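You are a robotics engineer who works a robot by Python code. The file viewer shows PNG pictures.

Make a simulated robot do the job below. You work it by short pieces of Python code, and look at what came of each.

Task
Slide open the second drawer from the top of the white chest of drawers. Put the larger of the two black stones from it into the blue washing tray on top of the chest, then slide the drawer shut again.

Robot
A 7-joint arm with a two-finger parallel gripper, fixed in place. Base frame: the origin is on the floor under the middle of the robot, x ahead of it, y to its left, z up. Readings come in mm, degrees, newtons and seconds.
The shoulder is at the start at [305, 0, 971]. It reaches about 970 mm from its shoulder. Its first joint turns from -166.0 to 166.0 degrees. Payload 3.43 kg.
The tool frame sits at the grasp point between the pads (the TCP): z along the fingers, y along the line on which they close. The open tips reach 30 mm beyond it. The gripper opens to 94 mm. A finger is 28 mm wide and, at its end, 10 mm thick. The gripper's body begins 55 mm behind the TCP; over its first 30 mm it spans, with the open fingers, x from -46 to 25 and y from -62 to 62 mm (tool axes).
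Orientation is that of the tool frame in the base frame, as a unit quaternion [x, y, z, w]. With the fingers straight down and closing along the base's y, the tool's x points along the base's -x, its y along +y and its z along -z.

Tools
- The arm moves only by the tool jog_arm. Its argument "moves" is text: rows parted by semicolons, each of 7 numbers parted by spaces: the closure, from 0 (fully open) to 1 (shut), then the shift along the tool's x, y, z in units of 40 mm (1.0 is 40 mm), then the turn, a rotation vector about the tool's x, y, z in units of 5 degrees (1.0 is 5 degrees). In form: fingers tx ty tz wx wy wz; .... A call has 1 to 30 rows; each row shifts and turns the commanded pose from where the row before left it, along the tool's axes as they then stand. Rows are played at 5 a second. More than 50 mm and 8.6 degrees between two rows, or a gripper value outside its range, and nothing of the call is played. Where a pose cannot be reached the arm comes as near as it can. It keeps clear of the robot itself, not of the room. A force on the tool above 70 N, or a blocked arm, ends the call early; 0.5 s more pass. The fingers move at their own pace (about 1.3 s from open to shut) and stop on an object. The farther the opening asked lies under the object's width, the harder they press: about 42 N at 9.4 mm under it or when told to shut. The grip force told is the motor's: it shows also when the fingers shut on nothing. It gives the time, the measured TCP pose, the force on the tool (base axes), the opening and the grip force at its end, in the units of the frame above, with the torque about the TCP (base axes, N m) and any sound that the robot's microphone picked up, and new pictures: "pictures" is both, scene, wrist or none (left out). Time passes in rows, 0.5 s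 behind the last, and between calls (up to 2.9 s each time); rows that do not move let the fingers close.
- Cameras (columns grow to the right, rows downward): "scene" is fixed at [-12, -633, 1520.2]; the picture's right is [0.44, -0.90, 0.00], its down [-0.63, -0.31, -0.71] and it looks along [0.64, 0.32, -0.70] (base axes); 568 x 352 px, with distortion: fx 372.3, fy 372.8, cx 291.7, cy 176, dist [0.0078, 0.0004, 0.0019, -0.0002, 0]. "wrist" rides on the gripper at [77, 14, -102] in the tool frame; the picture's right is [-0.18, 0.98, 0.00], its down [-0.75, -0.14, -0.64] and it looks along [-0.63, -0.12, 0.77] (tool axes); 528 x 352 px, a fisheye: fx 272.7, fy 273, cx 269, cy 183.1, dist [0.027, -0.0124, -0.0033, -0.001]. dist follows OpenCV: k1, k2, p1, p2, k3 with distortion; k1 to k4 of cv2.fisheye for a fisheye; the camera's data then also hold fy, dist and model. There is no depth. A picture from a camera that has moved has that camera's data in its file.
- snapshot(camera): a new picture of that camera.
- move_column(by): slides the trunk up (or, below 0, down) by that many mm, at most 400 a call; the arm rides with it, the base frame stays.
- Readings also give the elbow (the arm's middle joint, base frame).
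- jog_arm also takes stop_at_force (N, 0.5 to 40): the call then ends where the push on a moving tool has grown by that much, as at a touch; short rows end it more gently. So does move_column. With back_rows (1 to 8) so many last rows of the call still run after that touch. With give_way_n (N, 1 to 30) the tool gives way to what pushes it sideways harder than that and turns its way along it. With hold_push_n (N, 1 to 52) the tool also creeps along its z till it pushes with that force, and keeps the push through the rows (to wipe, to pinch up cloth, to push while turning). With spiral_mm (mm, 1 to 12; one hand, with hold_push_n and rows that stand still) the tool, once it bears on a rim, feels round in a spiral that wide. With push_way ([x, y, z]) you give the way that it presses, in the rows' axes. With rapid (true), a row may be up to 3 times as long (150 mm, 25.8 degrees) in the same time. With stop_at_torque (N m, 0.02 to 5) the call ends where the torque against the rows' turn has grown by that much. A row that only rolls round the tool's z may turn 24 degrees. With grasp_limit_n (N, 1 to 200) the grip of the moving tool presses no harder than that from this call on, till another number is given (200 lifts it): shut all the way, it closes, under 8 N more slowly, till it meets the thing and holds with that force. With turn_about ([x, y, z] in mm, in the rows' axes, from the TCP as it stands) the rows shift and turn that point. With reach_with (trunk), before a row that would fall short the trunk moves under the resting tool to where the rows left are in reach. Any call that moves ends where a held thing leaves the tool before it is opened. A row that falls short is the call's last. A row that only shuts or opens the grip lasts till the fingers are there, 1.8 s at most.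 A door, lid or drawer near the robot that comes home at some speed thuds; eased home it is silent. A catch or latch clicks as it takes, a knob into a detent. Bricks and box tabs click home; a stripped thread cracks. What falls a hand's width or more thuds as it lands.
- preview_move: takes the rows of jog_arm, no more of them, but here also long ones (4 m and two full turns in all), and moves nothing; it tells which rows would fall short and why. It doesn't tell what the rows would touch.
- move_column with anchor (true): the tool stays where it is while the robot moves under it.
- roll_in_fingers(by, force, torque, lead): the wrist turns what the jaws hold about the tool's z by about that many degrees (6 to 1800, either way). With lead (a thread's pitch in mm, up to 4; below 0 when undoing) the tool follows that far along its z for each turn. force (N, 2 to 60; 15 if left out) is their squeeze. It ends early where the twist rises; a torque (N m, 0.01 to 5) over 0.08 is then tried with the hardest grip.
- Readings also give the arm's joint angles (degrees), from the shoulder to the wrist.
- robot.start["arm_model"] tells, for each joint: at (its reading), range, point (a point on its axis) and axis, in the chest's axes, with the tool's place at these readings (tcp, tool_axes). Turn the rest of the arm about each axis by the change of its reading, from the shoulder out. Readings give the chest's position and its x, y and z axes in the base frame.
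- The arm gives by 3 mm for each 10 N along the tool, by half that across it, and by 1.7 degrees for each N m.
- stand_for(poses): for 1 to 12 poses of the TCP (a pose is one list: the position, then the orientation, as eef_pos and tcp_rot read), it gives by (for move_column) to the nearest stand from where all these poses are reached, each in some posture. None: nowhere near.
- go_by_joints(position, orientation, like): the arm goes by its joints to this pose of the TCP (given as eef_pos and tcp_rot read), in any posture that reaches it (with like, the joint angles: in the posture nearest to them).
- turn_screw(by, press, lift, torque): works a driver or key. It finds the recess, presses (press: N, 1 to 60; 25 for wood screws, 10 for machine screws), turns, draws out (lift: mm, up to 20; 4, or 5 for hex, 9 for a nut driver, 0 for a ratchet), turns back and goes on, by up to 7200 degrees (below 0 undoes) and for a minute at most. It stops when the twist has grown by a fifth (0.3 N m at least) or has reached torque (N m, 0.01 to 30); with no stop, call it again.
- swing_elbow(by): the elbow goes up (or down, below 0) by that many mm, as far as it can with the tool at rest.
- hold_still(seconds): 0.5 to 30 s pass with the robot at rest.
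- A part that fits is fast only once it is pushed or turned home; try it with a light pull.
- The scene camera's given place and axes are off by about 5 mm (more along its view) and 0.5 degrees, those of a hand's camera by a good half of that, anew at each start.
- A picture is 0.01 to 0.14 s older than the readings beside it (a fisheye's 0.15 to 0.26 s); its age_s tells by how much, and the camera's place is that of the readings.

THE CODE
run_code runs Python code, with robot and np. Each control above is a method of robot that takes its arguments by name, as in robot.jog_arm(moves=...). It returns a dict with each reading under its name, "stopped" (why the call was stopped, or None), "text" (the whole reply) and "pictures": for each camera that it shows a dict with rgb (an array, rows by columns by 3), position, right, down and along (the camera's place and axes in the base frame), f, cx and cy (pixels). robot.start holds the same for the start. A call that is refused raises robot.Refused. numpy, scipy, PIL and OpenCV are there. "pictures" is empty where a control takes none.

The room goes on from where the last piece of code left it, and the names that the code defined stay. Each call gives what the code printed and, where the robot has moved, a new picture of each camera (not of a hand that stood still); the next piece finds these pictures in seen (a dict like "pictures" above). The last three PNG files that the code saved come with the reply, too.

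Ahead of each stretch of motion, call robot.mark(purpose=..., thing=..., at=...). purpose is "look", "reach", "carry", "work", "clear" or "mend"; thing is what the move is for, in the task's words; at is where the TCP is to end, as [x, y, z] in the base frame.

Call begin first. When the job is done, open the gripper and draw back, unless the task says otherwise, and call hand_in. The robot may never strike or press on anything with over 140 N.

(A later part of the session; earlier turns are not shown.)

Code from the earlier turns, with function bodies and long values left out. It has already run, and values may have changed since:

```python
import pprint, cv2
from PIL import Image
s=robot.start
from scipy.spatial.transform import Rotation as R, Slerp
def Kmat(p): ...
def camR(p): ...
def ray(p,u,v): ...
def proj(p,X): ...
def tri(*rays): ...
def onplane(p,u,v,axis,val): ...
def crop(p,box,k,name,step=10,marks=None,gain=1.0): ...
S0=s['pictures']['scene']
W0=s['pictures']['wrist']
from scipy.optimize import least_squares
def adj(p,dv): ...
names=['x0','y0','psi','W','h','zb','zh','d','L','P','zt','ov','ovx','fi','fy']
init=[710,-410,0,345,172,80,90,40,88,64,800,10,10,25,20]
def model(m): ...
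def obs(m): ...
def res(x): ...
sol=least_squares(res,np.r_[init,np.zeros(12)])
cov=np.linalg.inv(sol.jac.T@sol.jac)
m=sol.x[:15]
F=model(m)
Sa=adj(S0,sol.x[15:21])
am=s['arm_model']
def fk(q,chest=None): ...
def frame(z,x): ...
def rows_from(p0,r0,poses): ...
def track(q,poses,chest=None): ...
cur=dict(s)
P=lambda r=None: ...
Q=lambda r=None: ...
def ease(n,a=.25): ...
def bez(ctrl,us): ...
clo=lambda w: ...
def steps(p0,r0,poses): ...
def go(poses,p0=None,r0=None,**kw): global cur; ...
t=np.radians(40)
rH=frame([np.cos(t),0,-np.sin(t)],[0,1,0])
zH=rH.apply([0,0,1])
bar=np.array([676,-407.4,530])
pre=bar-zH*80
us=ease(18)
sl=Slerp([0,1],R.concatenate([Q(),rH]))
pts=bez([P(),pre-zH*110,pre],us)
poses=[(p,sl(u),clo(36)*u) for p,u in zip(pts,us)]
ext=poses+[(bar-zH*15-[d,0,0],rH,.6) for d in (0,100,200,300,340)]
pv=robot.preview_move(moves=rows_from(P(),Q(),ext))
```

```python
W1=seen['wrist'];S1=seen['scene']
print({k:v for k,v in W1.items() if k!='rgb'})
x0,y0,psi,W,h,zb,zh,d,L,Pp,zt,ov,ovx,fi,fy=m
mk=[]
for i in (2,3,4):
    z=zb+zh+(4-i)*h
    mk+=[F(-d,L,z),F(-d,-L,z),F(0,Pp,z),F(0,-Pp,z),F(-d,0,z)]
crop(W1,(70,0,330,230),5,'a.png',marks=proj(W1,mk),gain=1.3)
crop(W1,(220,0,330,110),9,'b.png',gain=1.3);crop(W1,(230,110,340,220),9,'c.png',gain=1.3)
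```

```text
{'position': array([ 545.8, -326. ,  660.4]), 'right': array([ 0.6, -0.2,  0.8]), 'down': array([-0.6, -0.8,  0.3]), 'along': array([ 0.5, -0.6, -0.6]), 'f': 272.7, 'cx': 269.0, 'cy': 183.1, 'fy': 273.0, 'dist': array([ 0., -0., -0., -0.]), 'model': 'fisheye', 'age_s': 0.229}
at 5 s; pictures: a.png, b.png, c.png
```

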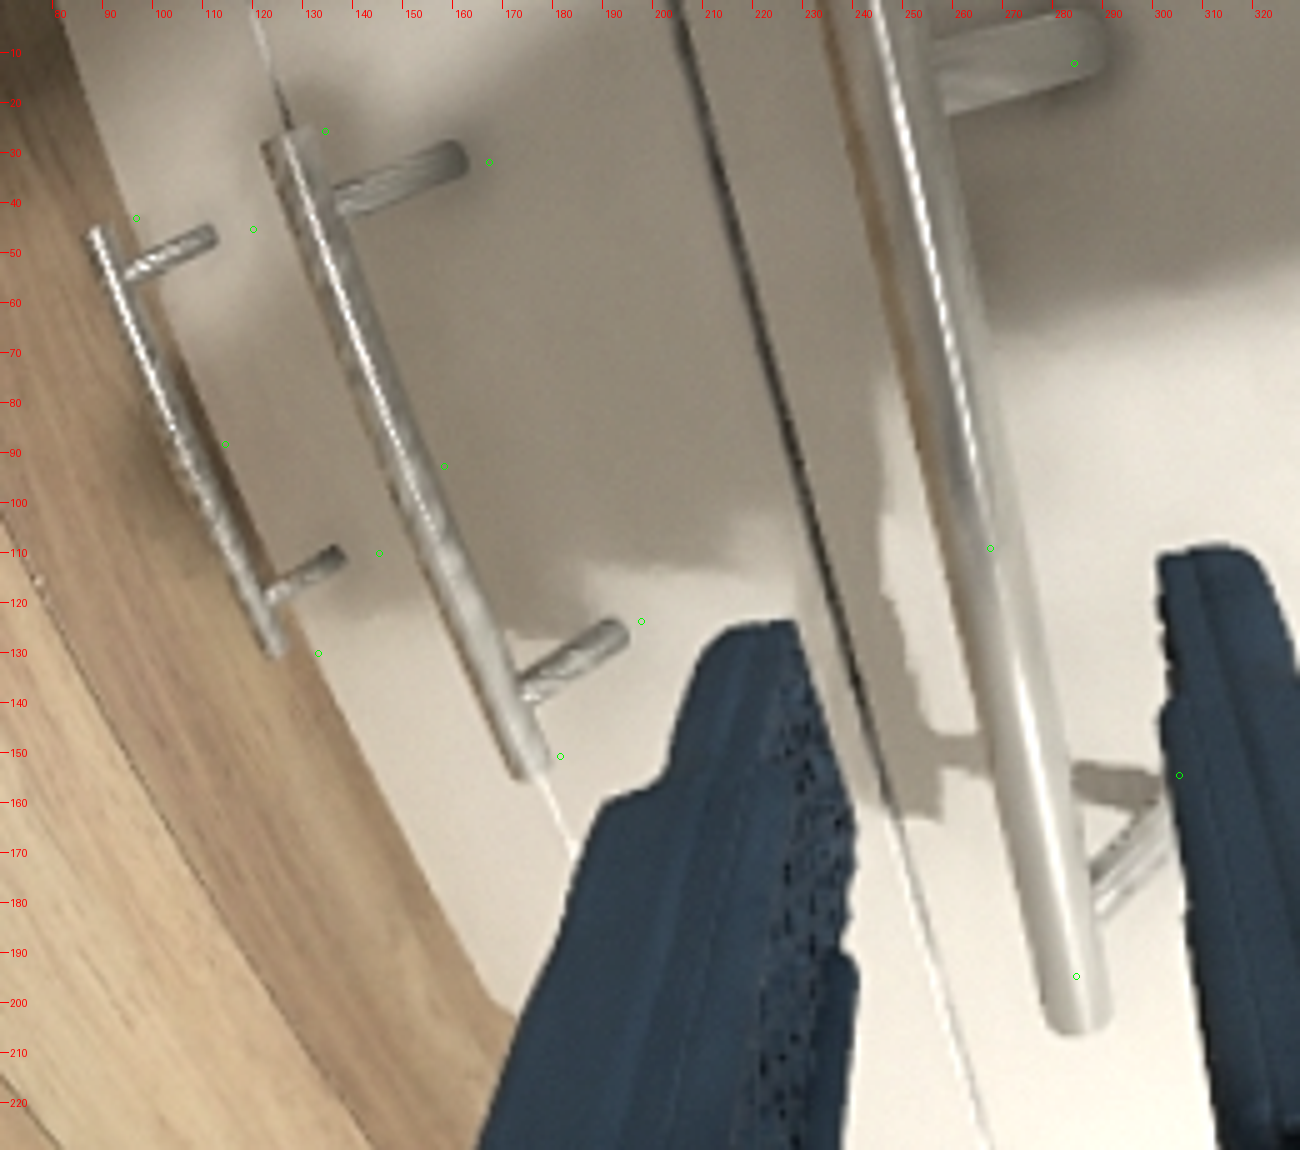

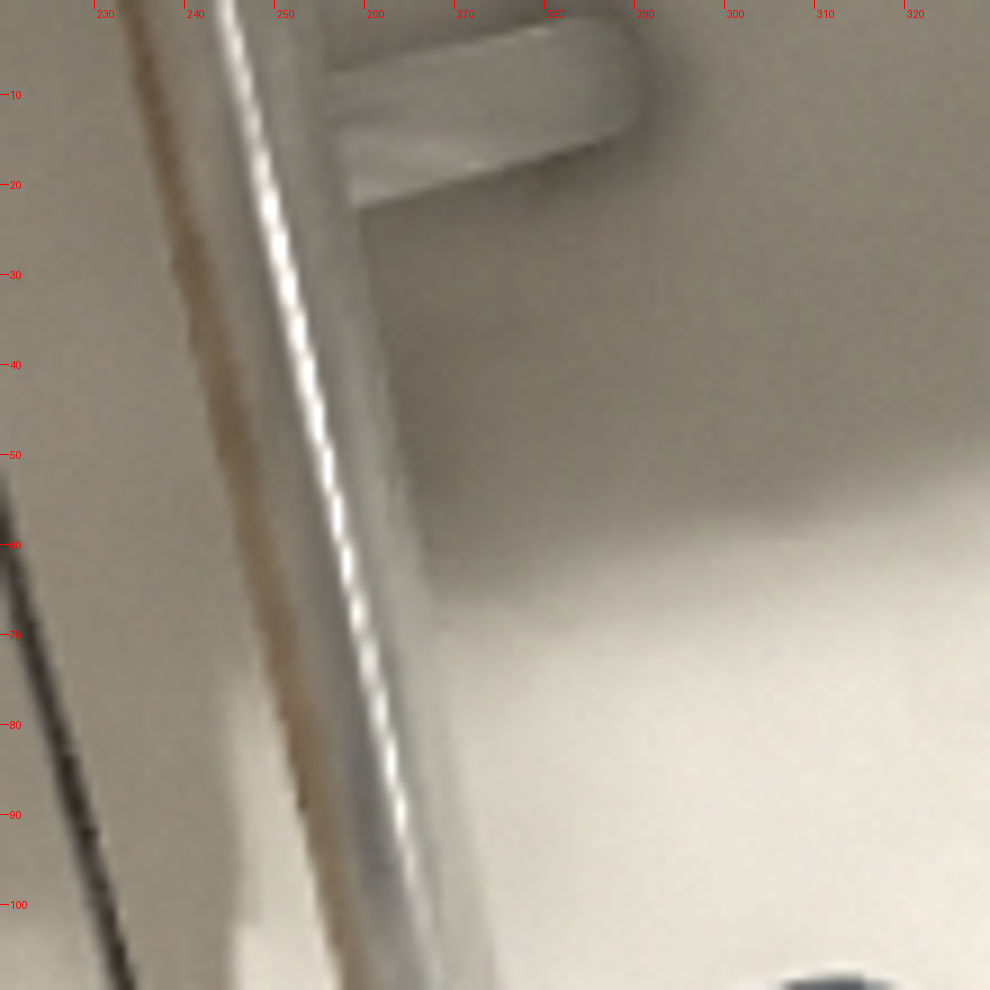

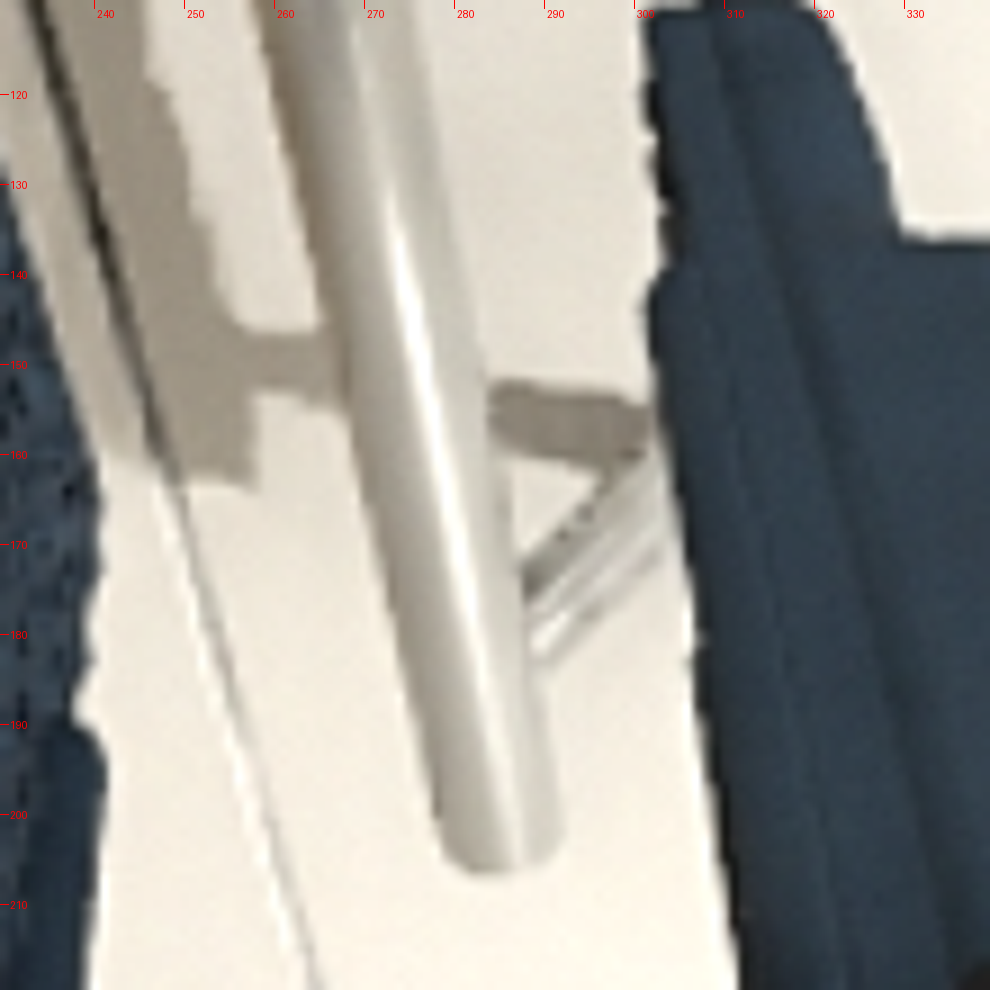

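```python
def adjc(p,dv):
    Rc=camR(p).T; return adj(p,np.r_[Rc@dv[:3],Rc@dv[3:6]])
def res2(x):
    m=x[:15];a=adj(S0,x[15:21]);b=adjc(W0,x[21:27]);c=adjc(W1,x[21:27])
    sc,wr=obs(m)
    x0,y0,psi,W,h,zb,zh,d,L,Pp,zt,ov,ovx,fi,fy=m
    F=model(m); H=lambda i: zb+zh+(4-i)*h
    w1=[(F(0,Pp,H(2)),(285,8)),(F(-d,Pp,H(2)),(247,17.5)),(F(-d,-L,H(2)),(285.2,202)),(F(-d,-Pp,H(2)),(282.2,186)),
        (F(-d,L,H(3)),(127,27)),(F(-d,-L,H(3)),(175.3,153.5)),(F(0,Pp,H(3)),(160.5,31.3)),(F(0,-Pp,H(3)),(193,125.8)),
        (F(-d,L,H(4)),(88.5,45.5)),(F(-d,-L,H(4)),(124.7,129.8)),(F(0,Pp,H(4)),(111.3,46.5)),(F(0,-Pp,H(4)),(137,110.5))]
    r=[(proj(a,[o[0] for o in sc])-[o[1] for o in sc]).ravel()/.8,(proj(b,[o[0] for o in wr])-[o[1] for o in wr]).ravel()/.7,
       (proj(c,[o[0] for o in w1])-[o[1] for o in w1]).ravel()/.8,
       x[15:18]/5,x[18:21]/.4,x[21:24]/2.5,x[24:27]/.3,[(m[13]-25)/10,(m[12]-8)/8]]
    return np.concatenate(r)
sol2=least_squares(res2,np.r_[sol.x[:21],np.zeros(6)],loss='soft_l1')
cov=np.linalg.inv(sol2.jac.T@sol2.jac)
for n,v,e in zip(names,sol2.x,np.sqrt(np.diag(cov))): print(n,round(v,1),'+-',round(e,1))
print(np.round(sol2.x[15:],2).tolist(),sol2.cost); print(sol2.fun)
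m=sol2.x[:15];F=model(m);print('h2',F(-m[7],0,m[5]+m[6]+2*m[4]))
for k,(a,b) in {'h2R':((255.5,154),(285.2,202)),'h2Lpost':((313.3,157.3),(285,8)),'h3L':((311,115.3),(127,27)),'h3R':((258,123.5),(175.3,153.5)),'h3Lp':((305.5,126),(160.5,31.3)),'h4Lp':((299.7,103),(111.3,46.5))}.items():
    print(k,tri(ray(W0,*a),ray(W1,*b)))
```

```text
x0 697.6 +- 2.1
y0 -404.6 +- 1.8
psi 0.3 +- 0.3
W 328.8 +- 1.8
h 172.7 +- 1.4
zb 113.5 +- 5.9
zh 84.6 +- 3.0
d 36.2 +- 0.8
L 81.5 +- 0.7
P 62.8 +- 0.6
zt 801.6 +- 6.2
ov 15.7 +- 2.8
ovx 5.3 +- 5.1
fi 31.4 +- 4.4
fy -6.0 +- 3.6
[0.06, 5.02, 2.09, 0.06, -0.06, 0.32, -0.28, 2.1, 1.93, -0.06, 0.35, 0.06] 47.71661788763381
[ 1.  -2.8 -0.1 -2.4  0.3 -2.1  0.4  0.3 -0.3  1.1 -0.2  1.  -0.4  1.
  0.3 -0.  -0.   0.   0.2  0.5 -0.   0.7  0.3 -1.7  0.8 -1.5 -0.5 -0.2
 -1.   1.3 -0.3 -0.1 -0.4  1.4 -0.6 -0.1 -0.7 -3.1 -0.1 -0.1 -0.2  0.1
  0.6  0.5  1.2  0.4  1.5  2.8  0.   2.5  1.1  0.5 -0.5  1.9 -1.9 -1.7
  2.  -1.6 -1.  -2.5  0.4 -2.5 -1.8 -1.1  0.9 -1.1 -0.4 -0.8  0.2 -0.6
  0.1  1.4 -0.1  2.  -1.1  1.6 -0.3  1.   0.2 -0.1  0.1  0.   0.   0.9
  0.1  0.3 -0.3 -0.6 -1.5 -0.7  0.1 -0.2 -1.1 -0.5 -0.8  0.5  0.7 -1.3
  2.1  1.5  1.6 -1.1  2.5  1.3  0.   1.   0.4  0.2 -0.1  0.8 -0.1  0.8
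  0.8 -0.2  1.2  0.2  0.6 -0.3]
h2 [ 661.4 -404.8  543.5]
h2R (array([ 669.2, -495.7,  532.9]), [1.7821148333499575, 1.7821148333499586])
h2Lpost (array([ 704.2, -341.4,  536.7]), [2.259296085338705, 2.2592960853385833])
h3L (array([ 671.7, -321.2,  345.7]), [1.2154492395907914, 1.2154492395910876])
h3R (array([ 670.9, -496.2,  346. ]), [0.8061228906061702, 0.8061228906060948])
h3Lp (array([ 734.2, -342. ,  299.2]), [0.17023548079940667, 0.1702354807991484])
h4Lp (array([ 713.4, -341.9,  137.7]), [2.865844370039448, 2.865844370039432])
at 5 s; pictures: none, as the robot has not moved
```

```python
nm=['x0','y0','psi','W','d','L','P','zt','ov','ovx','fi','fy','H1','H2','H3','H4','g1','g2','g3','zb']
ini=[705,-407,0,332,37,84,64,795,16,6,25,0,695,533,360,185,618,445,272,100]
def res3(x):
    x0,y0,psi,W,d,L,P_,zt,ov,ovx,fi,fy,H1,H2,H3,H4,g1,g2,g3,zb=x[:20];e=x[20:]
    a=adj(S0,e[:6]);b=adjc(W0,e[6:]);c=adjc(W1,e[6:])
    Rm=R.from_euler('z',psi,degrees=True).as_matrix();F=lambda a,b,z: Rm@np.array([a,b,0])+[x0,y0,z]
    sc=[(F(-d,-L,H1),(354,215.5)),(F(0,P_,H1),(313,190)),(F(0,-P_,H1),(352.7,204)),
        (F(-d,L,H2),(300.7,229.8)),(F(-d,-L,H2),(348.5,248)),(F(0,P_,H2),(311,223.3)),(F(0,-P_,H2),(347,237.3)),
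        (F(-d,L,H3),(300,259.5)),(F(-d,-L,H3),(343,277.7)),(F(0,P_,H3),(309,253.3)),(F(0,-P_,H3),(341.7,266.7)),
        (F(0,P_,H4),(307.5,279.8)),(F(0,-P_,H4),(336.8,292.8)),
        (F(0,-W,g1),(440,254.5)),(F(0,-W,g2),(425,284.5)),(F(0,-W,g3),(412,311)),
        (F(0,W,g2),(244.6,211.7)),(F(0,W,g3),(248.6,240.6)),(F(0,W,zb),(252,266.5)),
        (F(-ovx,-W-ov,zt),(465,219.5)),(F(-ovx,W+ov,zt),(229,140)),
        (F(fi,-W+fy,0),(398.7,337)),(F(fi,W-fy,0),(254.7,271.3))]
    wr=[(F(-d,-L,H1),(253.5,195.8)),(F(-d,L,H1),(330.5,185)),(F(0,P_,H1),(322,199.5)),(F(0,-P_,H1),(266,206.5)),
        (F(-d,L,H2),(319.7,144.7)),(F(-d,-L,H2),(255.7,154)),(F(0,P_,H2),(313.3,157)),(F(0,-P_,H2),(266,164.2)),
        (F(-d,L,H3),(311,115.3)),(F(-d,-L,H3),(258,123.5)),(F(0,P_,H3),(305.5,126)),(F(0,-P_,H3),(266.4,132)),
        (F(0,P_,H4),(299.7,103)),(F(0,-P_,H4),(266.7,108)),
        (F(0,-W,zb),(205,112)),(F(0,W,zb),(362,86.5)),(F(0,-W,g3),(195,133.5))]
    w1=[(F(0,P_,H2),(285,8)),(F(-d,P_,H2),(247,17.5)),(F(-d,-L,H2),(285.2,202)),(F(-d,-P_,H2),(282.2,186)),
        (F(-d,L,H3),(127,27)),(F(-d,-L,H3),(175.3,153.5)),(F(0,P_,H3),(160.5,31.3)),(F(0,-P_,H3),(193,125.8)),
        (F(-d,L,H4),(88.5,45.5)),(F(-d,-L,H4),(124.7,129.8)),(F(0,P_,H4),(111.3,46.5)),(F(0,-P_,H4),(137,110.5))]
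    r=[(proj(a,[o[0] for o in sc])-[o[1] for o in sc]).ravel()/.6,(proj(b,[o[0] for o in wr])-[o[1] for o in wr]).ravel()/.6,
       (proj(c,[o[0] for o in w1])-[o[1] for o in w1]).ravel()/.7,
       e[:3]/5,e[3:6]/.4,e[6:9]/2.5,e[9:]/.3,[(fi-25)/15,(ovx-8)/10]]
    return np.concatenate(r)
sol3=least_squares(res3,np.r_[ini,np.zeros(12)],loss='soft_l1')
cov=np.linalg.inv(sol3.jac.T@sol3.jac)
for n,v,e in zip(nm,sol3.x,np.sqrt(np.diag(cov))): print(n,round(v,1),'+-',round(e,1))
print(np.round(sol3.x[20:],2).tolist(),sol3.cost); print(sol3.fun)
M=dict(zip(nm,sol3.x));eS=sol3.x[20:26];eW=sol3.x[26:]
```

```text
x0 703.9 +- 2.4
y0 -407.5 +- 2.1
psi 0.0 +- 0.2
W 334.2 +- 1.8
d 37.4 +- 0.6
L 83.5 +- 0.7
P 64.3 +- 0.5
zt 796.1 +- 6.1
ov 15.7 +- 2.2
ovx 4.4 +- 4.5
fi 23.0 +- 3.8
fy -2.8 +- 2.3
H1 702.2 +- 4.2
H2 539.0 +- 4.1
H3 361.4 +- 4.5
H4 171.0 +- 5.5
g1 624.5 +- 5.3
g2 455.3 +- 5.0
g3 272.7 +- 5.4
zb 82.7 +- 6.9
[-3.44, 1.31, 8.93, 0.07, 0.03, 0.1, 1.01, 1.32, 4.6, -0.01, 0.07, 0.03] 12.729656331313356
[ 1.1 -0.2 -0.7 -0.2  0.1  0.3  0.1 -0.8  0.2  0.6 -0.4 -0.   0.   0.1
 -0.  -0.5  0.4 -0.1  0.1  0.   0.3  0.5  0.2  0.3  1.   0.7 -0.4 -0.2
 -0.2  0.1 -0.1  0.  -0.9 -0.1 -0.8 -0.2 -0.5 -1.2 -0.  -0.1 -0.2  0.1
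  0.3  0.3  0.6 -0.   0.4  0.1 -0.6  0.1  0.5 -1.  -0.6  0.4 -1.1 -0.2
  1.1  0.2 -0.4  0.4  0.2  0.1 -1.  -0.5  0.7 -0.4  0.4  0.3  0.2  0.5
  0.4 -0.   0.2  0.5  0.1 -0.6 -0.8 -0.1  0.2 -0.1  0.6 -0.   0.   0.7
  0.   0.4 -0.5 -0.9 -0.6 -0.7  0.5 -0.3 -0.  -0.3 -0.2  0.4 -0.2 -0.
 -0.1  0.2  0.2  0.1  0.2  0.5 -0.7  0.3  1.8  0.2  0.1  0.3  0.4  0.5
  1.8 -0.   0.2  0.1 -0.1 -0.4]
at 5 s; pictures: none, as the robot has not moved
```

```python
bar=np.array([667.3,-407.5,538.]);pg=bar-zH*12
us=ease(7);p0=P()
poses=[(p0+(pg-p0)*u,rH,clo(30)) for u in us]
robot.mark(purpose='reach',thing='handle of the second drawer from the top',at=pg.tolist())
r=go(poses,stop_at_force=8)
if not r['stopped']:
    r=robot.jog_arm(moves='1 0 0 0 0 0 0');cur=r;print(r['text'])
print(pg)
```

```text
clock: 7.9
eef_pos: [657.8, -406.7, 545.7]
tcp_rot: [0.643, 0.639, 0.3, 0.298]
ft_force: [0.8, -1.0, -0.2]
ft_torque: [0.0, 0.04, -0.01]
width: 29.4
grip_force: 0.0
joint angles: [27.6, 89.2, 137.0, 102.3, 136.4, 86.1, 119.6]
elbow: [648.7, -211.2, 940.6]
joints allow a turn about the tool's z of: [60.0, -320.0]
trunk travel left (down, up): [-86.0, 404.0]
chest position: [305.0, -0.6, 972.6]
chest axes: [[1.0, 0.0, -0.0015], [0.0, 1.0, 0.0006], [0.0015, -0.0006, 1.0]]
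clock: 8.6
eef_pos: [657.1, -408.1, 543.6]
tcp_rot: [0.643, 0.64, 0.298, 0.298]
ft_force: [-2.8, 0.6, -0.2]
mean force: [-1.2, -0.19, -0.72]
ft_torque: [-0.2, 0.01, 0.08]
width: 11.5
grip_force: 42.0
joint angles: [27.5, 89.1, 136.9, 102.2, 136.3, 85.9, 119.4]
elbow: [648.8, -208.7, 939.4]
joints allow a turn about the tool's z of: [60.0, -320.0]
trunk travel left (down, up): [-86.0, 404.0]
chest position: [305.1, -0.7, 972.4]
chest axes: [[1.0, 0.0, -0.0015], [0.0, 1.0, 0.0007], [0.0015, -0.0007, 1.0]]
[ 658.1 -407.5  545.7]
at 9 s; pictures: scene, wrist
```

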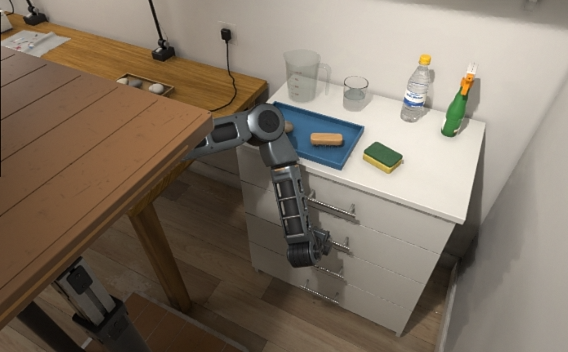

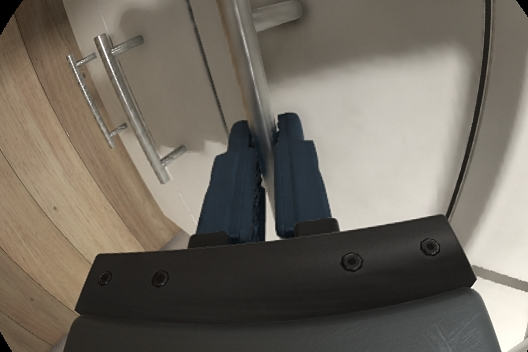

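```python
W2=seen['wrist'];pShut=P().copy();rG=Q()
us=ease(16);p0=P()
poses=[(p0+np.array([-225,0,0])*u,rG,1) for u in us]
robot.mark(purpose='work',thing='second drawer from the top: slide it open',at=poses[-1][0].tolist())
r=go(poses,give_way_n=10)
```

```text
clock: 12.1
eef_pos: [435.4, -408.3, 543.7]
tcp_rot: [0.64, 0.639, 0.302, 0.302]
ft_force: [4.9, 3.7, 0.9]
ft_torque: [-0.14, -0.24, 0.15]
width: 11.9
grip_force: 42.0
joint angles: [47.0, 80.8, 129.9, 109.1, 125.7, 106.6, 101.2]
elbow: [554.1, -306.7, 884.3]
joints allow a turn about the tool's z of: [80.0, -280.0]
trunk travel left (down, up): [-86.0, 404.0]
chest position: [304.9, -0.6, 972.7]
chest axes: [[1.0, 0.0001, -0.0013], [-0.0001, 1.0, 0.0006], [0.0013, -0.0006, 1.0]]
at 12 s; pictures: scene, wrist
```

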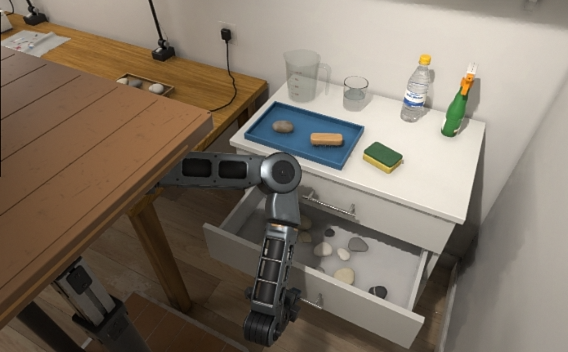

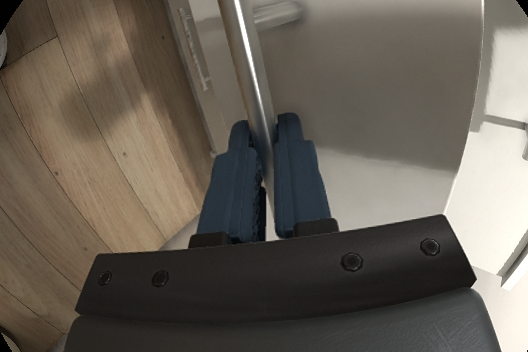

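```python
S3=seen['scene'];Sa=adj(S3,eS)
crop(S3,(280,200,440,330),9,'a.png',gain=1.5)
crop(S3,(235,90,375,180),9,'b.png')
for n,uv in dict(big=(378,292),small=(329,233),grey=(358,244),cream=(344,275)).items():
    print(n,onplane(Sa,*uv,2,485),onplane(Sa,*uv,2,520))
```

```text
big [ 596.1 -617.2  485. ] [ 575.6 -617.7  520. ]
small [ 732.8 -401.1  485. ] [ 707.7 -408.9  520. ]
grey [ 734.2 -505.6  485. ] [ 709.1 -509.8  520. ]
cream [ 604.1 -504.9  485. ] [ 583.3 -509.1  520. ]
at 12 s; pictures: a.png, b.png
```

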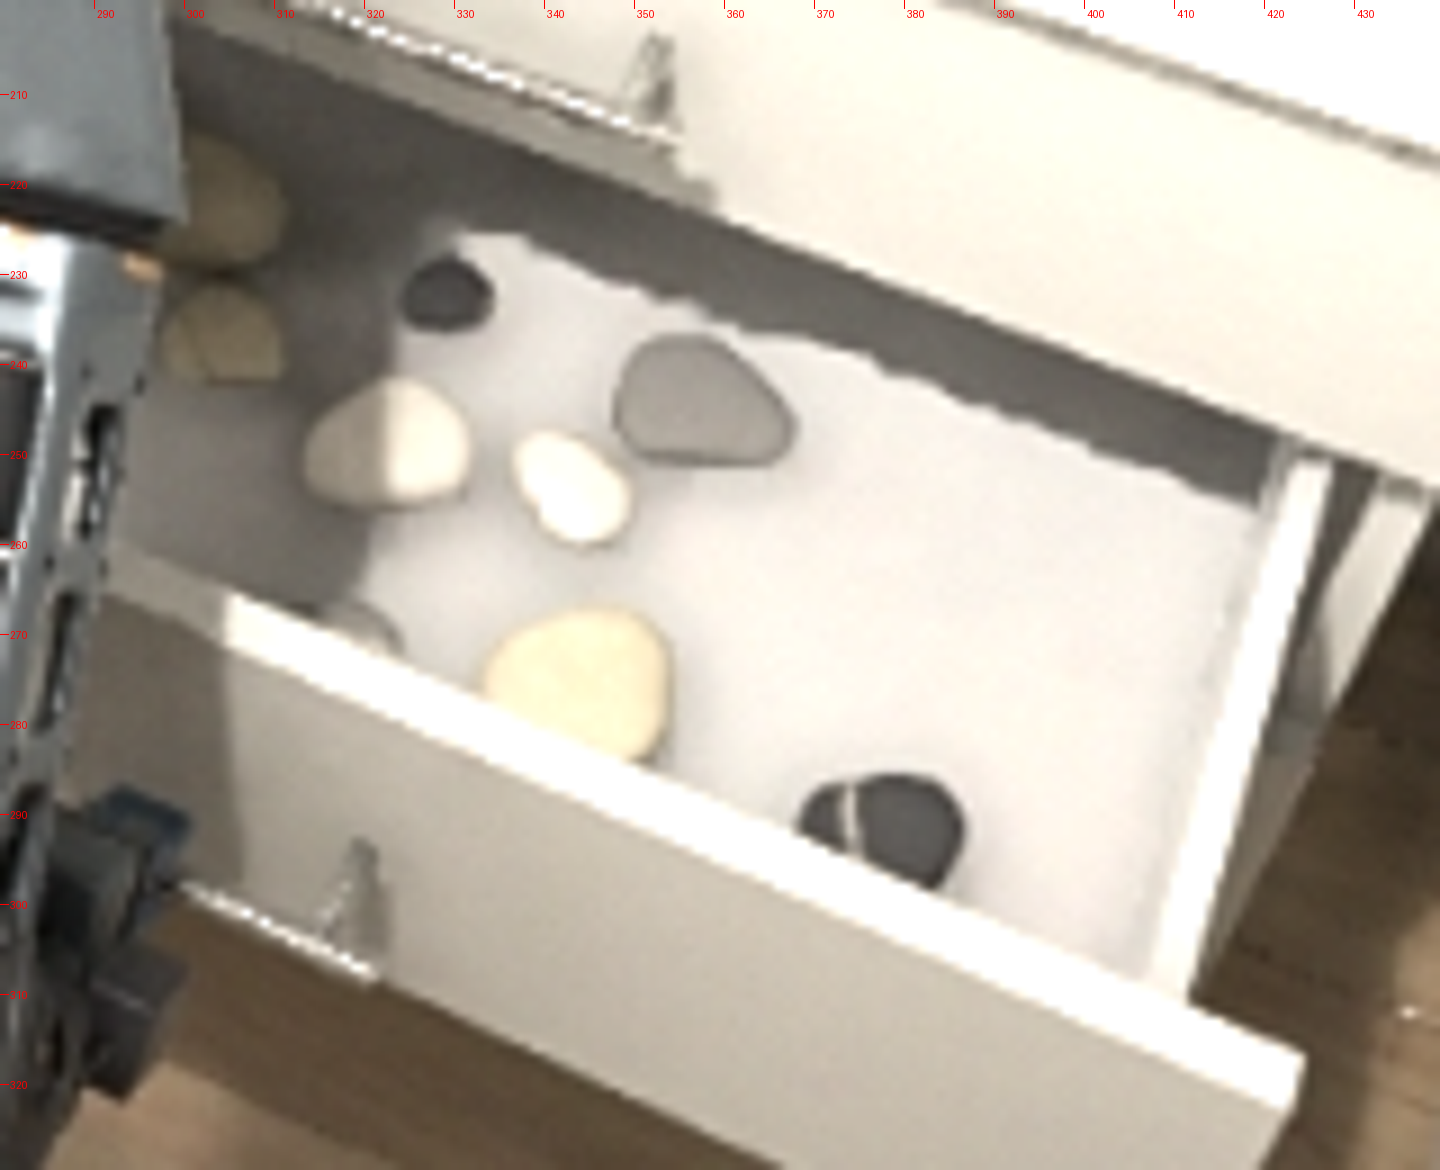

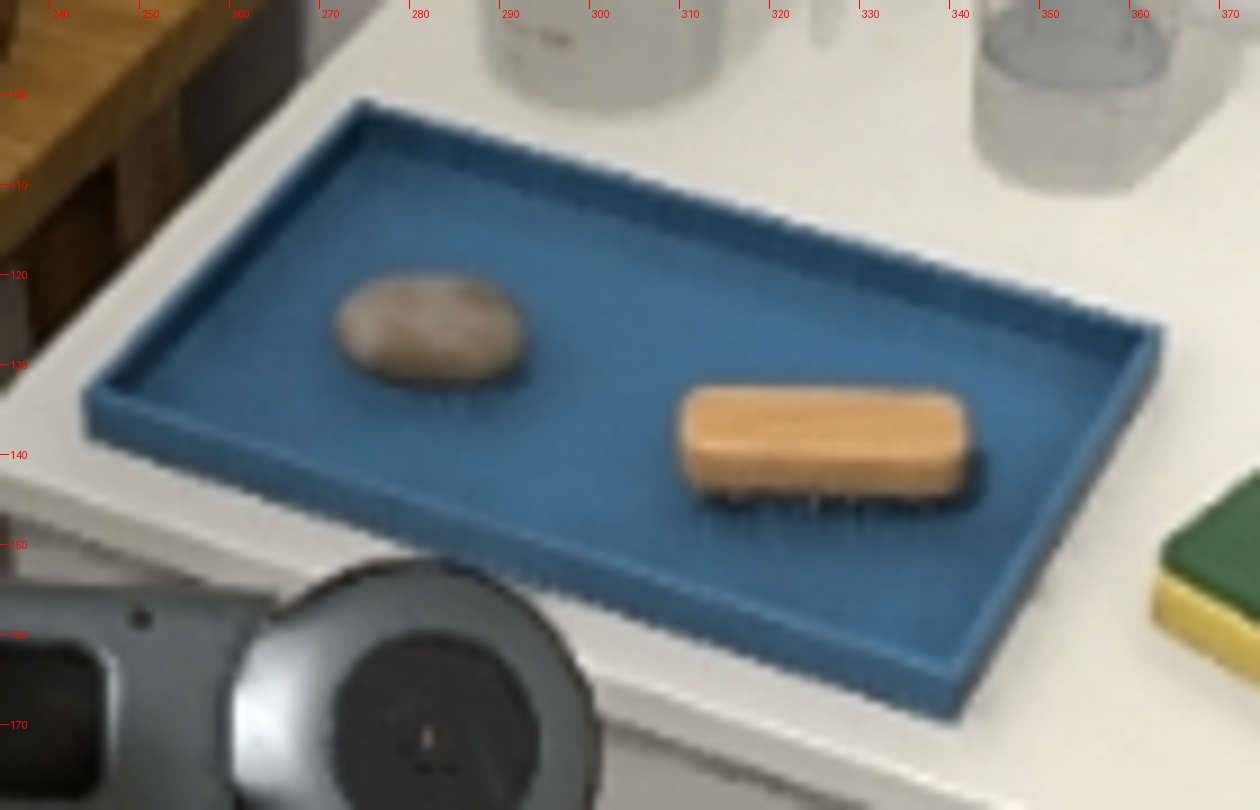

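```python
def down(yaw,lean=0,leandir=None):
    a=np.radians(yaw);r=frame([0,0,-1],[np.cos(a),np.sin(a),0])
    if lean:
        d=np.array([*leandir,0.]);d/=np.linalg.norm(d); r=R.from_rotvec(np.cross([0,0,-1],d)*np.radians(lean))*r
    return r
print('front top corners',onplane(Sa,424.5,317,2,622),onplane(Sa,423,323,2,622),onplane(Sa,203,225,2,622))
print('side',onplane(Sa,407.5,309,2,595),onplane(Sa,423.5,251,2,595))
for n,uv,z in (('FL',(244,138),796),('FR',(340.5,169.7),796),('BR',(363.5,126),814),('BL',(274.3,100.5),814),('stone',(282.3,126),815),('brushL',(310,136),830),('brushR',(342,137),830)):
    print(n,onplane(Sa,*uv,2,z))
for yaw in (90,116):
    rD=down(yaw);sl=Slerp([0,1],R.concatenate([Q(),rD]))
    p1=P()-zH*45;top=np.array([590,-612,680.])
    us=np.linspace(0,1,15)[1:]
    poses=[(p1,Q(),.6)]+[(p,sl(u),.3) for p,u in zip(bez([p1,p1+[-30,0,190],top+[-80,60,60],top],us),us)]+[([596,-617,z],rD,.3) for z in (600,540,490)]
    print(robot.preview_move(moves=rows_from(P(),Q(),poses))['text'])
    tr=track(cur['joint angles'],poses)
    for i in (0,5,10,14,17):print('   ',*tr[i])
```

```text
front top corners [ 502.7 -742.9  622. ] [ 485.8 -742.8  622. ] [491.6 -75.5 622. ]
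side [ 519.8 -701.9  595. ] [ 718.1 -700.2  595. ]
FL [728.8 -94.1 796. ]
FR [ 729.  -414.8  796. ]
BR [ 928.9 -413.1  814. ]
BL [930.2 -93.3 814. ]
stone [ 814.1 -184.6  815. ]
brushL [ 790.  -290.7  830. ]
brushR [ 828. -378.  830.]
would fall short: row 16, 17, 18 (row 16: joint 7 at its end (1 is at the shoulder); short by 10.0 mm and 0.0 degrees; another posture of the arm reaches the last pose; with reach_with the robot looks for a place from which the rows are in reach)
    [ 49.6  81.6 125.7 111.9 121.7 111.2  99.1] [ 537.9 -321.7  888.6] [ 242.6 -408.2  702.9]
    [ 37.1  92.3 107.2 118.3 109.3 103.6 113.8] [ 605. -273.  975.] [ 308.6 -447.7  871.1]
    [ 30.   90.7  98.4  95.9 101.8  90.1 143.3] [ 635.6 -235.2  969.7] [ 460.1 -544.4  917. ]
    [ 33.9  84.1  94.1  66.2  93.8  83.8 169.5] [ 616.6 -256.   925.9] [ 590.1 -612.   885. ]
    [ 42.9  69.6  98.3  43.5  98.7  69.7 180.5] [ 554.7 -284.3  824.4] [ 596.1 -617.   695. ]
every row is in reach
    [ 49.6  81.6 125.7 111.9 121.7 111.2  99.1] [ 537.9 -321.7  888.6] [ 242.6 -408.2  702.9]
    [ 37.3  90.4 105.7 116.5 108.1 106.5 105.7] [ 603.9 -274.2  962.6] [ 308.6 -457.3  870.8]
    [ 30.8  88.4  96.1  94.  102.3  94.3 125.9] [ 632.1 -239.5  955.2] [ 460.5 -552.9  916.9]
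    [ 33.8  82.2  91.1  66.2  96.7  85.9 143.7] [ 615.8 -254.8  915.1] [ 590.1 -612.   885. ]
    [ 42.8  68.4  95.2  43.5 101.7  71.  154.7] [ 553.6 -282.3  818.7] [ 596.1 -617.   695. ]
at 12 s; pictures: scene, wrist
```

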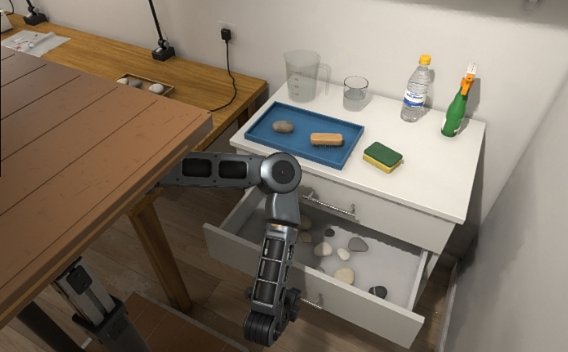

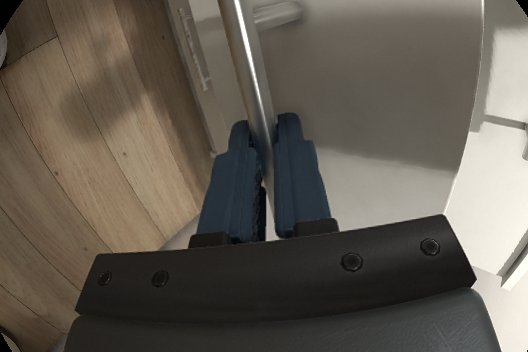

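```python
us=ease(8);p0=P()
poses=[(p0+np.array([-52,0.5,0])*u,rG,1) for u in us]
robot.mark(purpose='work',thing='second drawer from the top: slide it open',at=poses[-1][0].tolist())
r=go(poses,stop_at_force=12)
```

```text
clock: 14.9
eef_pos: [383.0, -407.0, 542.9]
tcp_rot: [0.642, 0.64, 0.298, 0.299]
ft_force: [4.1, 2.2, 0.0]
ft_torque: [-0.11, -0.2, 0.14]
width: 11.9
grip_force: 42.1
joint angles: [54.9, 81.8, 129.9, 108.6, 119.1, 106.1, 95.4]
elbow: [509.5, -339.9, 889.0]
joints allow a turn about the tool's z of: [80.0, -270.0]
trunk travel left (down, up): [-86.0, 404.0]
chest position: [305.2, 0.0, 970.7]
chest axes: [[1.0, 0.0001, -0.0013], [-0.0001, 1.0, 0.0008], [0.0013, -0.0008, 1.0]]
at 15 s; pictures: scene, wrist
```

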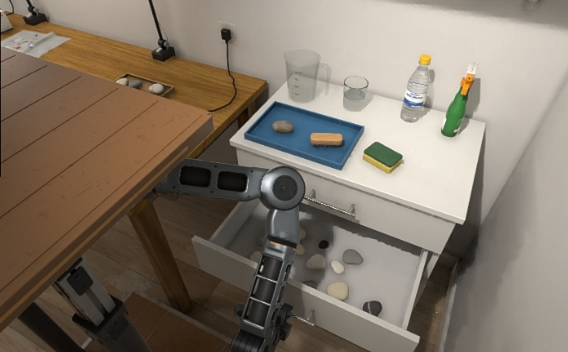

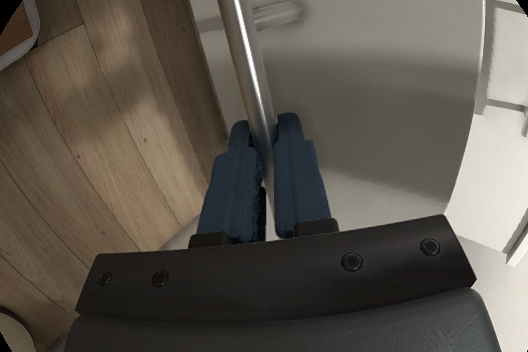

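```python
S4=seen['scene'];pOpen=P().copy()
crop(S4,(290,210,430,340),9,'a.png',gain=1.5)
crop(S4,(185,180,300,290),9,'b.png',gain=2.0)
for z in (470,490,510,530):
    print(z,onplane(Sa,378,285.3,2,z)-onplane(Sa,373,300.7,2,z),onplane(Sa,358,244,2,z)-onplane(Sa,352.5,257,2,z),onplane(Sa,372.5,308,2,z))
```

```text
470 [55.8  1.6  0. ] [57.   0.8  0. ] [ 548.1 -617.6  470. ]
490 [54.7  1.5  0. ] [55.9  0.8  0. ] [ 537.4 -617.9  490. ]
510 [53.7  1.5  0. ] [54.9  0.7  0. ] [ 526.8 -618.1  510. ]
530 [52.6  1.5  0. ] [53.8  0.7  0. ] [ 516.1 -618.4  530. ]
at 15 s; pictures: a.png, b.png
```

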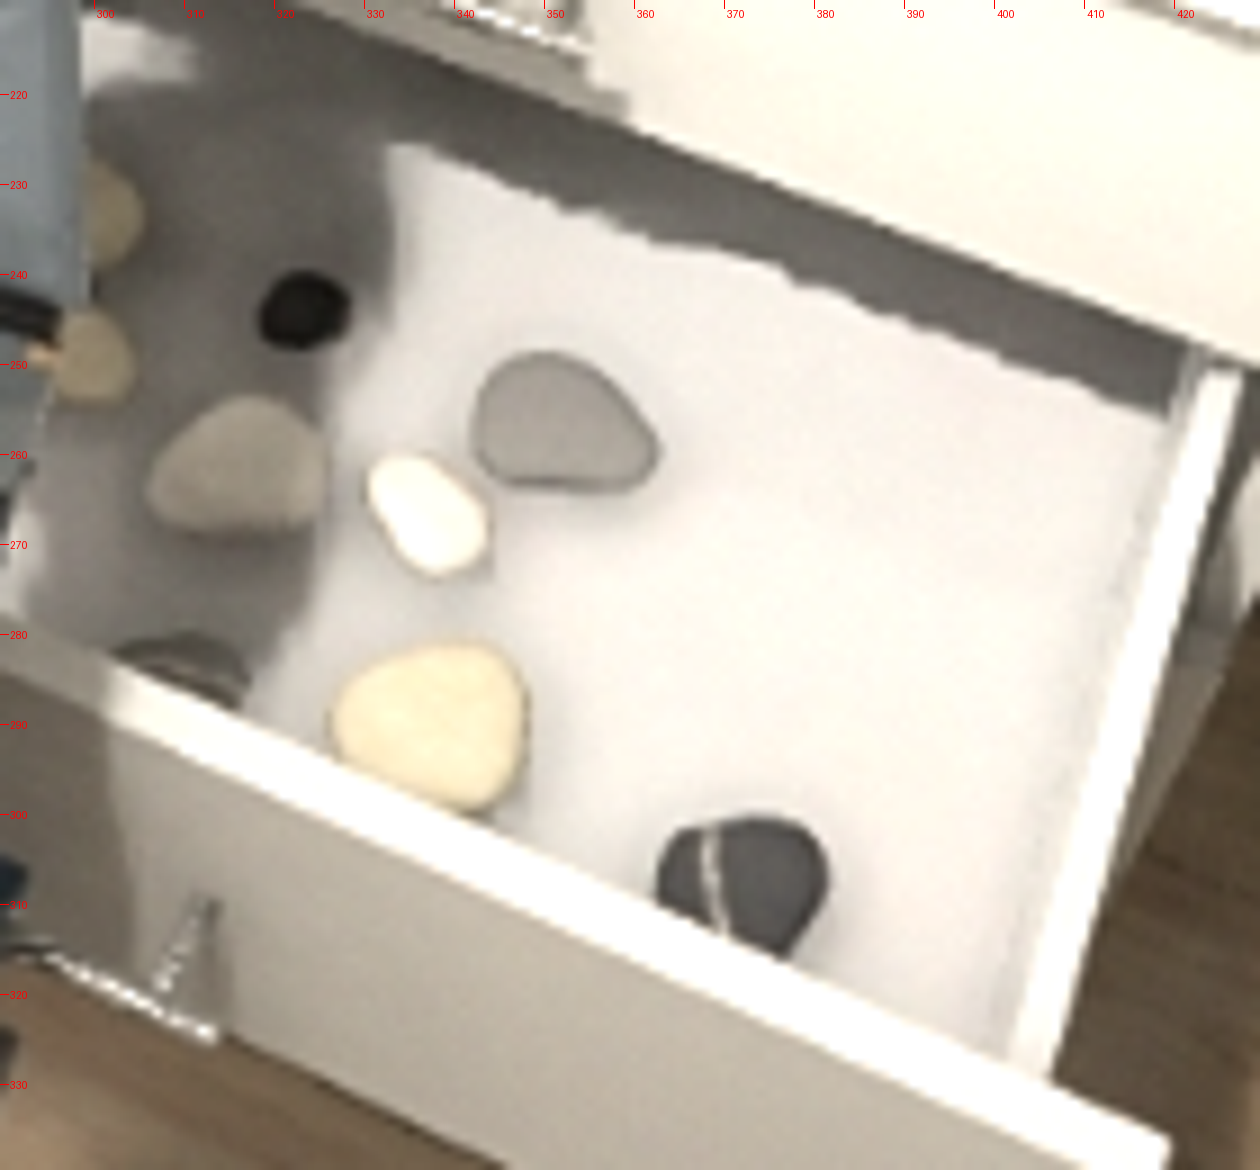

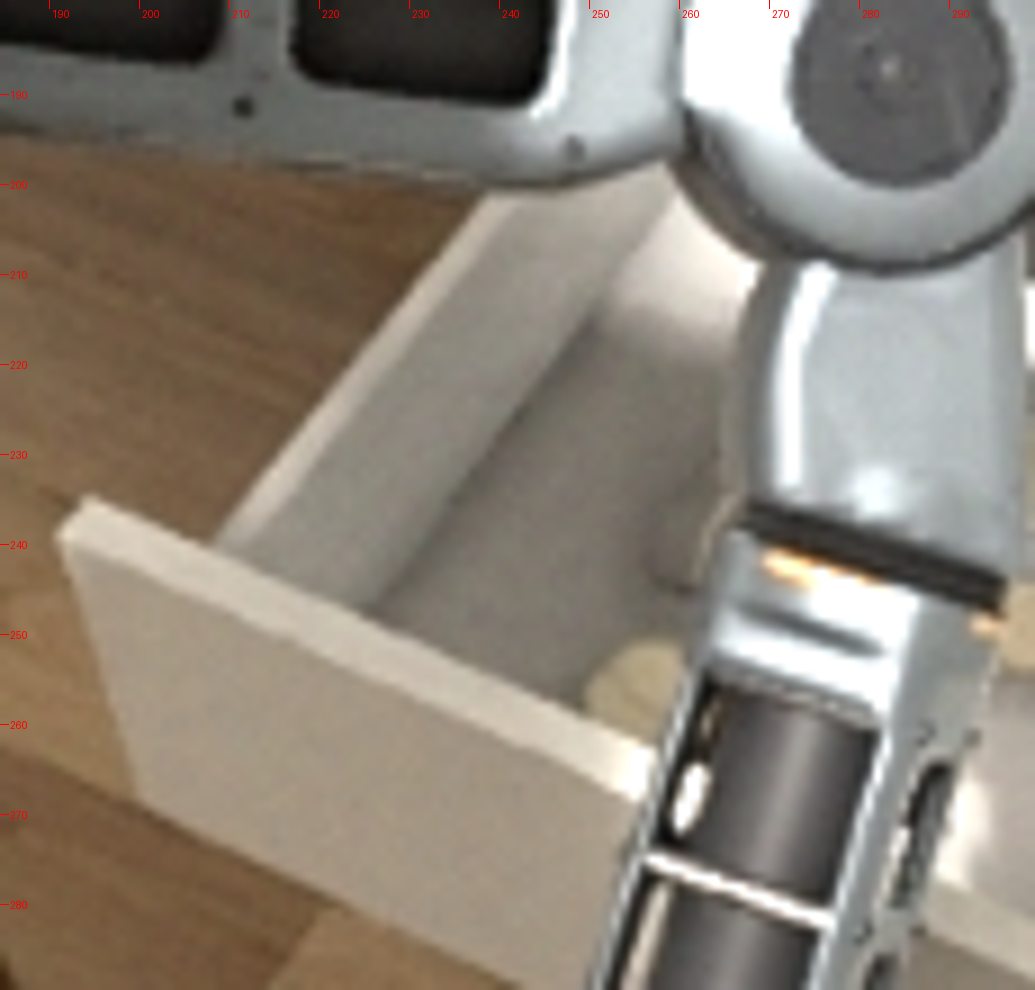

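```python
def boxpts(lo,hi,n=5):
    g=np.stack(np.meshgrid(*[np.linspace(a,b,n) for a,b in zip(lo,hi)]),-1).reshape(-1,3);return g
def hand(w):
    h=w/2;parts={}
    parts['fing']=np.vstack([boxpts([-14,s_*h,0],[14,s_*(h+10),30]) for s_ in(1,-1)]+[boxpts([-16,s_*h,-55],[16,s_*(h+20),8]) for s_ in(1,-1)])
    parts['body']=np.vstack([boxpts([-46,-64,-85],[25,64,-55],7),boxpts([-50,-64,-125],[45,64,-85],6)])
    parts['cam']=boxpts([50,-12,-135],[108,42,-82],6)
    parts['wrist']=boxpts([-60,-60,-265],[60,60,-125],6)
    return parts
def world(op):
    xf=704-op
    return {'front':([xf,-742,455],[xf+19,-73,624]),'bar':([xf-43,-492,531],[xf-31,-323,543]),
     'sideR':([xf+19,-714,470],[704,-699,600]),'chest':([699,-758,626],[1160,-57,797]),'h1':([660,-492,695],[704,-323,709])}
def clear(poses,op):
    out={}
    for i,(p,r,g) in enumerate(poses):
        for pn,pp in hand(94*(1-g)).items():
            X=r.apply(pp)+p
            for wn,(lo,hi) in world(op).items():
                dd=np.linalg.norm(np.maximum(0,np.maximum(np.array(lo)-X,X-np.array(hi))),axis=1).min()
                if dd<out.get((pn,wn),(60,))[0]: out[(pn,wn)]=(round(float(dd),1),i)
    return out
sm=lambda x: (lambda c:c*c*(3-2*c))(np.clip(x,0,1))
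p0=P();top=np.array([535,-610,672.]);rD=down(150);sl=Slerp([0,1],R.concatenate([Q(),rD]))
us=ease(22)
pts=bez([p0,p0-zH*110,[350,-410,740],[500,-580,760],top],us)
poses=[(p,sl(np.clip((u-.07)/.93,0,1)),clo(30+50*sm((u-.3)/.6))) for p,u in zip(pts,us)]
print(pts);print(steps(P(),Q(),poses),clear(poses,274),clear(poses[5:],274))
print(robot.preview_move(moves=rows_from(P(),Q(),poses+[([535,-617,495],rD,.2)]))['text'])
tr=track(cur['joint angles'],poses)
for i in (0,4,6,10,14,21):print('   ',*tr[i])
```

```text
[[ 380.5 -407.   545.1]
 [ 373.5 -407.   551.7]
 [ 363.8 -407.3  563.4]
 [ 354.1 -408.3  580.3]
 [ 347.6 -411.   601.4]
 [ 346.5 -416.2  624. ]
 [ 350.8 -424.2  645.4]
 [ 359.4 -434.5  664.4]
 [ 371.  -446.7  680.6]
 [ 384.5 -460.3  693.8]
 [ 399.3 -474.9  704.3]
 [ 414.9 -490.3  712.1]
 [ 431.  -506.3  717.5]
 [ 447.4 -522.6  720.4]
 [ 463.9 -539.1  720.7]
 [ 480.2 -555.6  718.4]
 [ 496.  -571.7  712.9]
 [ 510.5 -586.3  704.4]
 [ 522.  -597.8  693.6]
 [ 529.7 -605.2  682.8]
 [ 533.8 -608.9  674.9]
 [ 535.  -610.   672. ]]
(np.float64(23.307668043194933), np.float64(4.579673531386454)) {('fing', 'front'): (10.4, 0), ('fing', 'bar'): (4.7, 0), ('body', 'front'): (50.6, 0), ('fing', 'sideR'): (57.1, 21)} {('fing', 'front'): (41.4, 1), ('fing', 'bar'): (56.2, 0), ('fing', 'sideR'): (57.1, 16)}
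every row is in reach
    [ 55.1  81.7 129.7 108.7 118.9 106.2  95.3] [ 507.6 -341.3  887.4] [ 223.6 -406.5  677. ]
    [ 54.1  84.3 120.6 112.9 111.6 109.7  90.2] [ 512.8 -342.9  910.3] [ 202.5 -419.4  746. ]
    [ 49.8  87.  113.5 114.5 106.8 109.4  88.2] [ 537.7 -330.1  934. ] [ 221.5 -440.5  803.6]
    [ 40.3  90.4 102.9 109.1 101.4 104.5  91.1] [ 588.7 -289.9  964.2] [ 307.  -498.8  885.7]
    [35.1 88.8 96.3 95.1 99.1 97.5 96.6] [ 613.2 -263.5  957.8] [ 412.8 -559.2  918.2]
    [ 34.9  81.2  91.6  73.   97.9  85.9 101.7] [ 610.2 -259.9  907.8] [ 535.1 -610.   877. ]
at 15 s; pictures: scene, wrist
```

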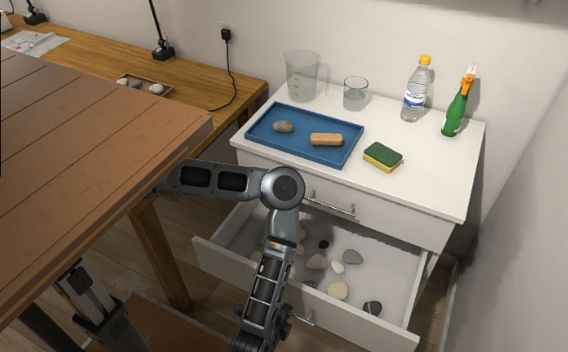

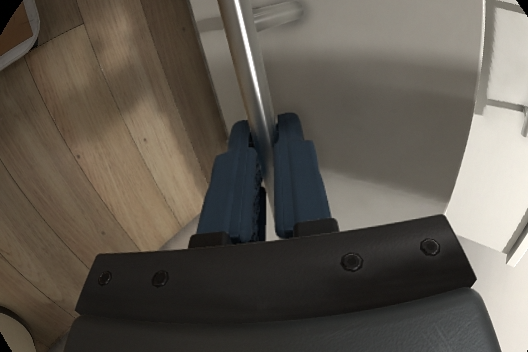

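```python
robot.mark(purpose='clear',thing='handle of the second drawer',at=P().tolist())
r=robot.jog_arm(moves='%.3f 0 0 0 0 0 0'%clo(30));cur=r;print(r['width'],r['ft_force'],r['eef_pos'])
robot.mark(purpose='reach',thing='the larger black stone',at=[535,-617,500])
r=go(poses)
```

```text
29.8 [0.1, -0.4, 0.4] [383.1, -407.3, 542.7]
clock: 20.9
eef_pos: [534.4, -611.4, 669.5]
tcp_rot: [0.261, 0.965, 0.0, -0.007]
ft_force: [-1.2, -0.2, 0.2]
ft_torque: [-0.02, 0.05, 0.01]
width: 80.9
grip_force: 0.1
joint angles: [35.8, 87.8, 101.3, 72.4, 88.0, 78.4, 102.1]
elbow: [607.8, -267.1, 948.1]
joints allow a turn about the tool's z of: [70.0, -270.0]
trunk travel left (down, up): [-87.0, 403.0]
chest position: [305.4, 0.0, 970.6]
chest axes: [[1.0, 0.0, -0.0015], [0.0, 1.0, 0.0009], [0.0015, -0.0009, 1.0]]
at 21 s; pictures: scene, wrist
```

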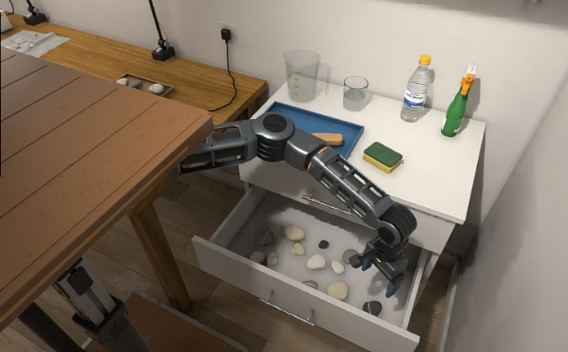

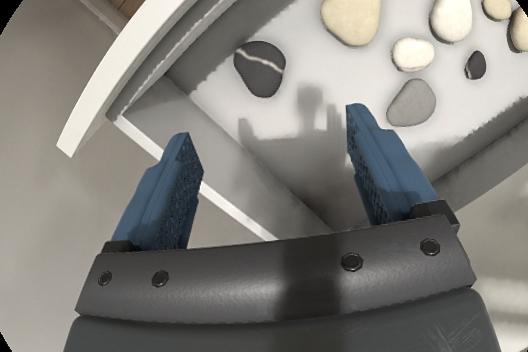

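```python
S5=seen['scene'];W5=seen['wrist']
crop(S5,(235,205,400,325),9,'a.png',gain=1.7)
crop(W5,(220,25,310,115),10,'b.png',gain=1.2)
def rect(p,z,xr,yr,res=1.0):
    xs=np.arange(xr[1],xr[0],-res);ys=np.arange(yr[1],yr[0],-res)
    X=np.stack([*np.meshgrid(xs,ys,indexing='ij'),np.full((len(xs),len(ys)),z)],-1)
    uv=proj(p,X.reshape(-1,3)).reshape(len(xs),len(ys),2).astype(np.float32)
    return cv2.remap(p['rgb'],uv[...,0],uv[...,1],cv2.INTER_CUBIC)
Wa=adjc(W5,eW);Sa5=adj(S5,eS)
for k,(a,b) in dict(small=((323.3,244),(475.5,65.5)),white=((337,266.7),(413,54)),grey=((351.5,256.8),(412,102)),cream=((337.5,290),(351,17)),big=((371.5,308.5),(260,68)),vein=((368.2,301.5),(283.5,73))).items():
    print(k,tri(ray(Sa5,*a),ray(Wa,*b)),tri(ray(S5,*a),ray(W5,*b))[0])
Image.fromarray(np.hstack([rect(Wa,490,(430,760),(-720,-360),.5),rect(adj(S4,eS),490,(430,760),(-720,-360),.5)])).save('c.png')
```

```text
small (array([ 676.2, -402.9,  492. ]), [1.1773490605322194, 1.1773490605322716]) [ 656.5 -414.4  518. ]
white (array([ 613.4, -476.6,  498.5]), [0.3112097088356903, 0.31120970883580923]) [ 592.1 -486.   533.8]
grey (array([ 661.7, -505.5,  504.4]), [2.192900374149553, 2.1929003741494233]) [ 602.1 -520.8  590.7]
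cream (array([ 546.4, -508.1,  485.7]), [2.7740861183575745, 2.774086118357497]) [ 539.3 -511.4  499.2]
big (array([ 527.6, -615.7,  503. ]), [0.3091135117575685, 0.30911351175776686]) [ 525.8 -617.2  501.8]
vein (array([ 547.5, -601.3,  497.3]), [0.8176904076299546, 0.8176904076299161]) [ 546.5 -602.9  494.6]
at 21 s; pictures: a.png, b.png, c.png
```

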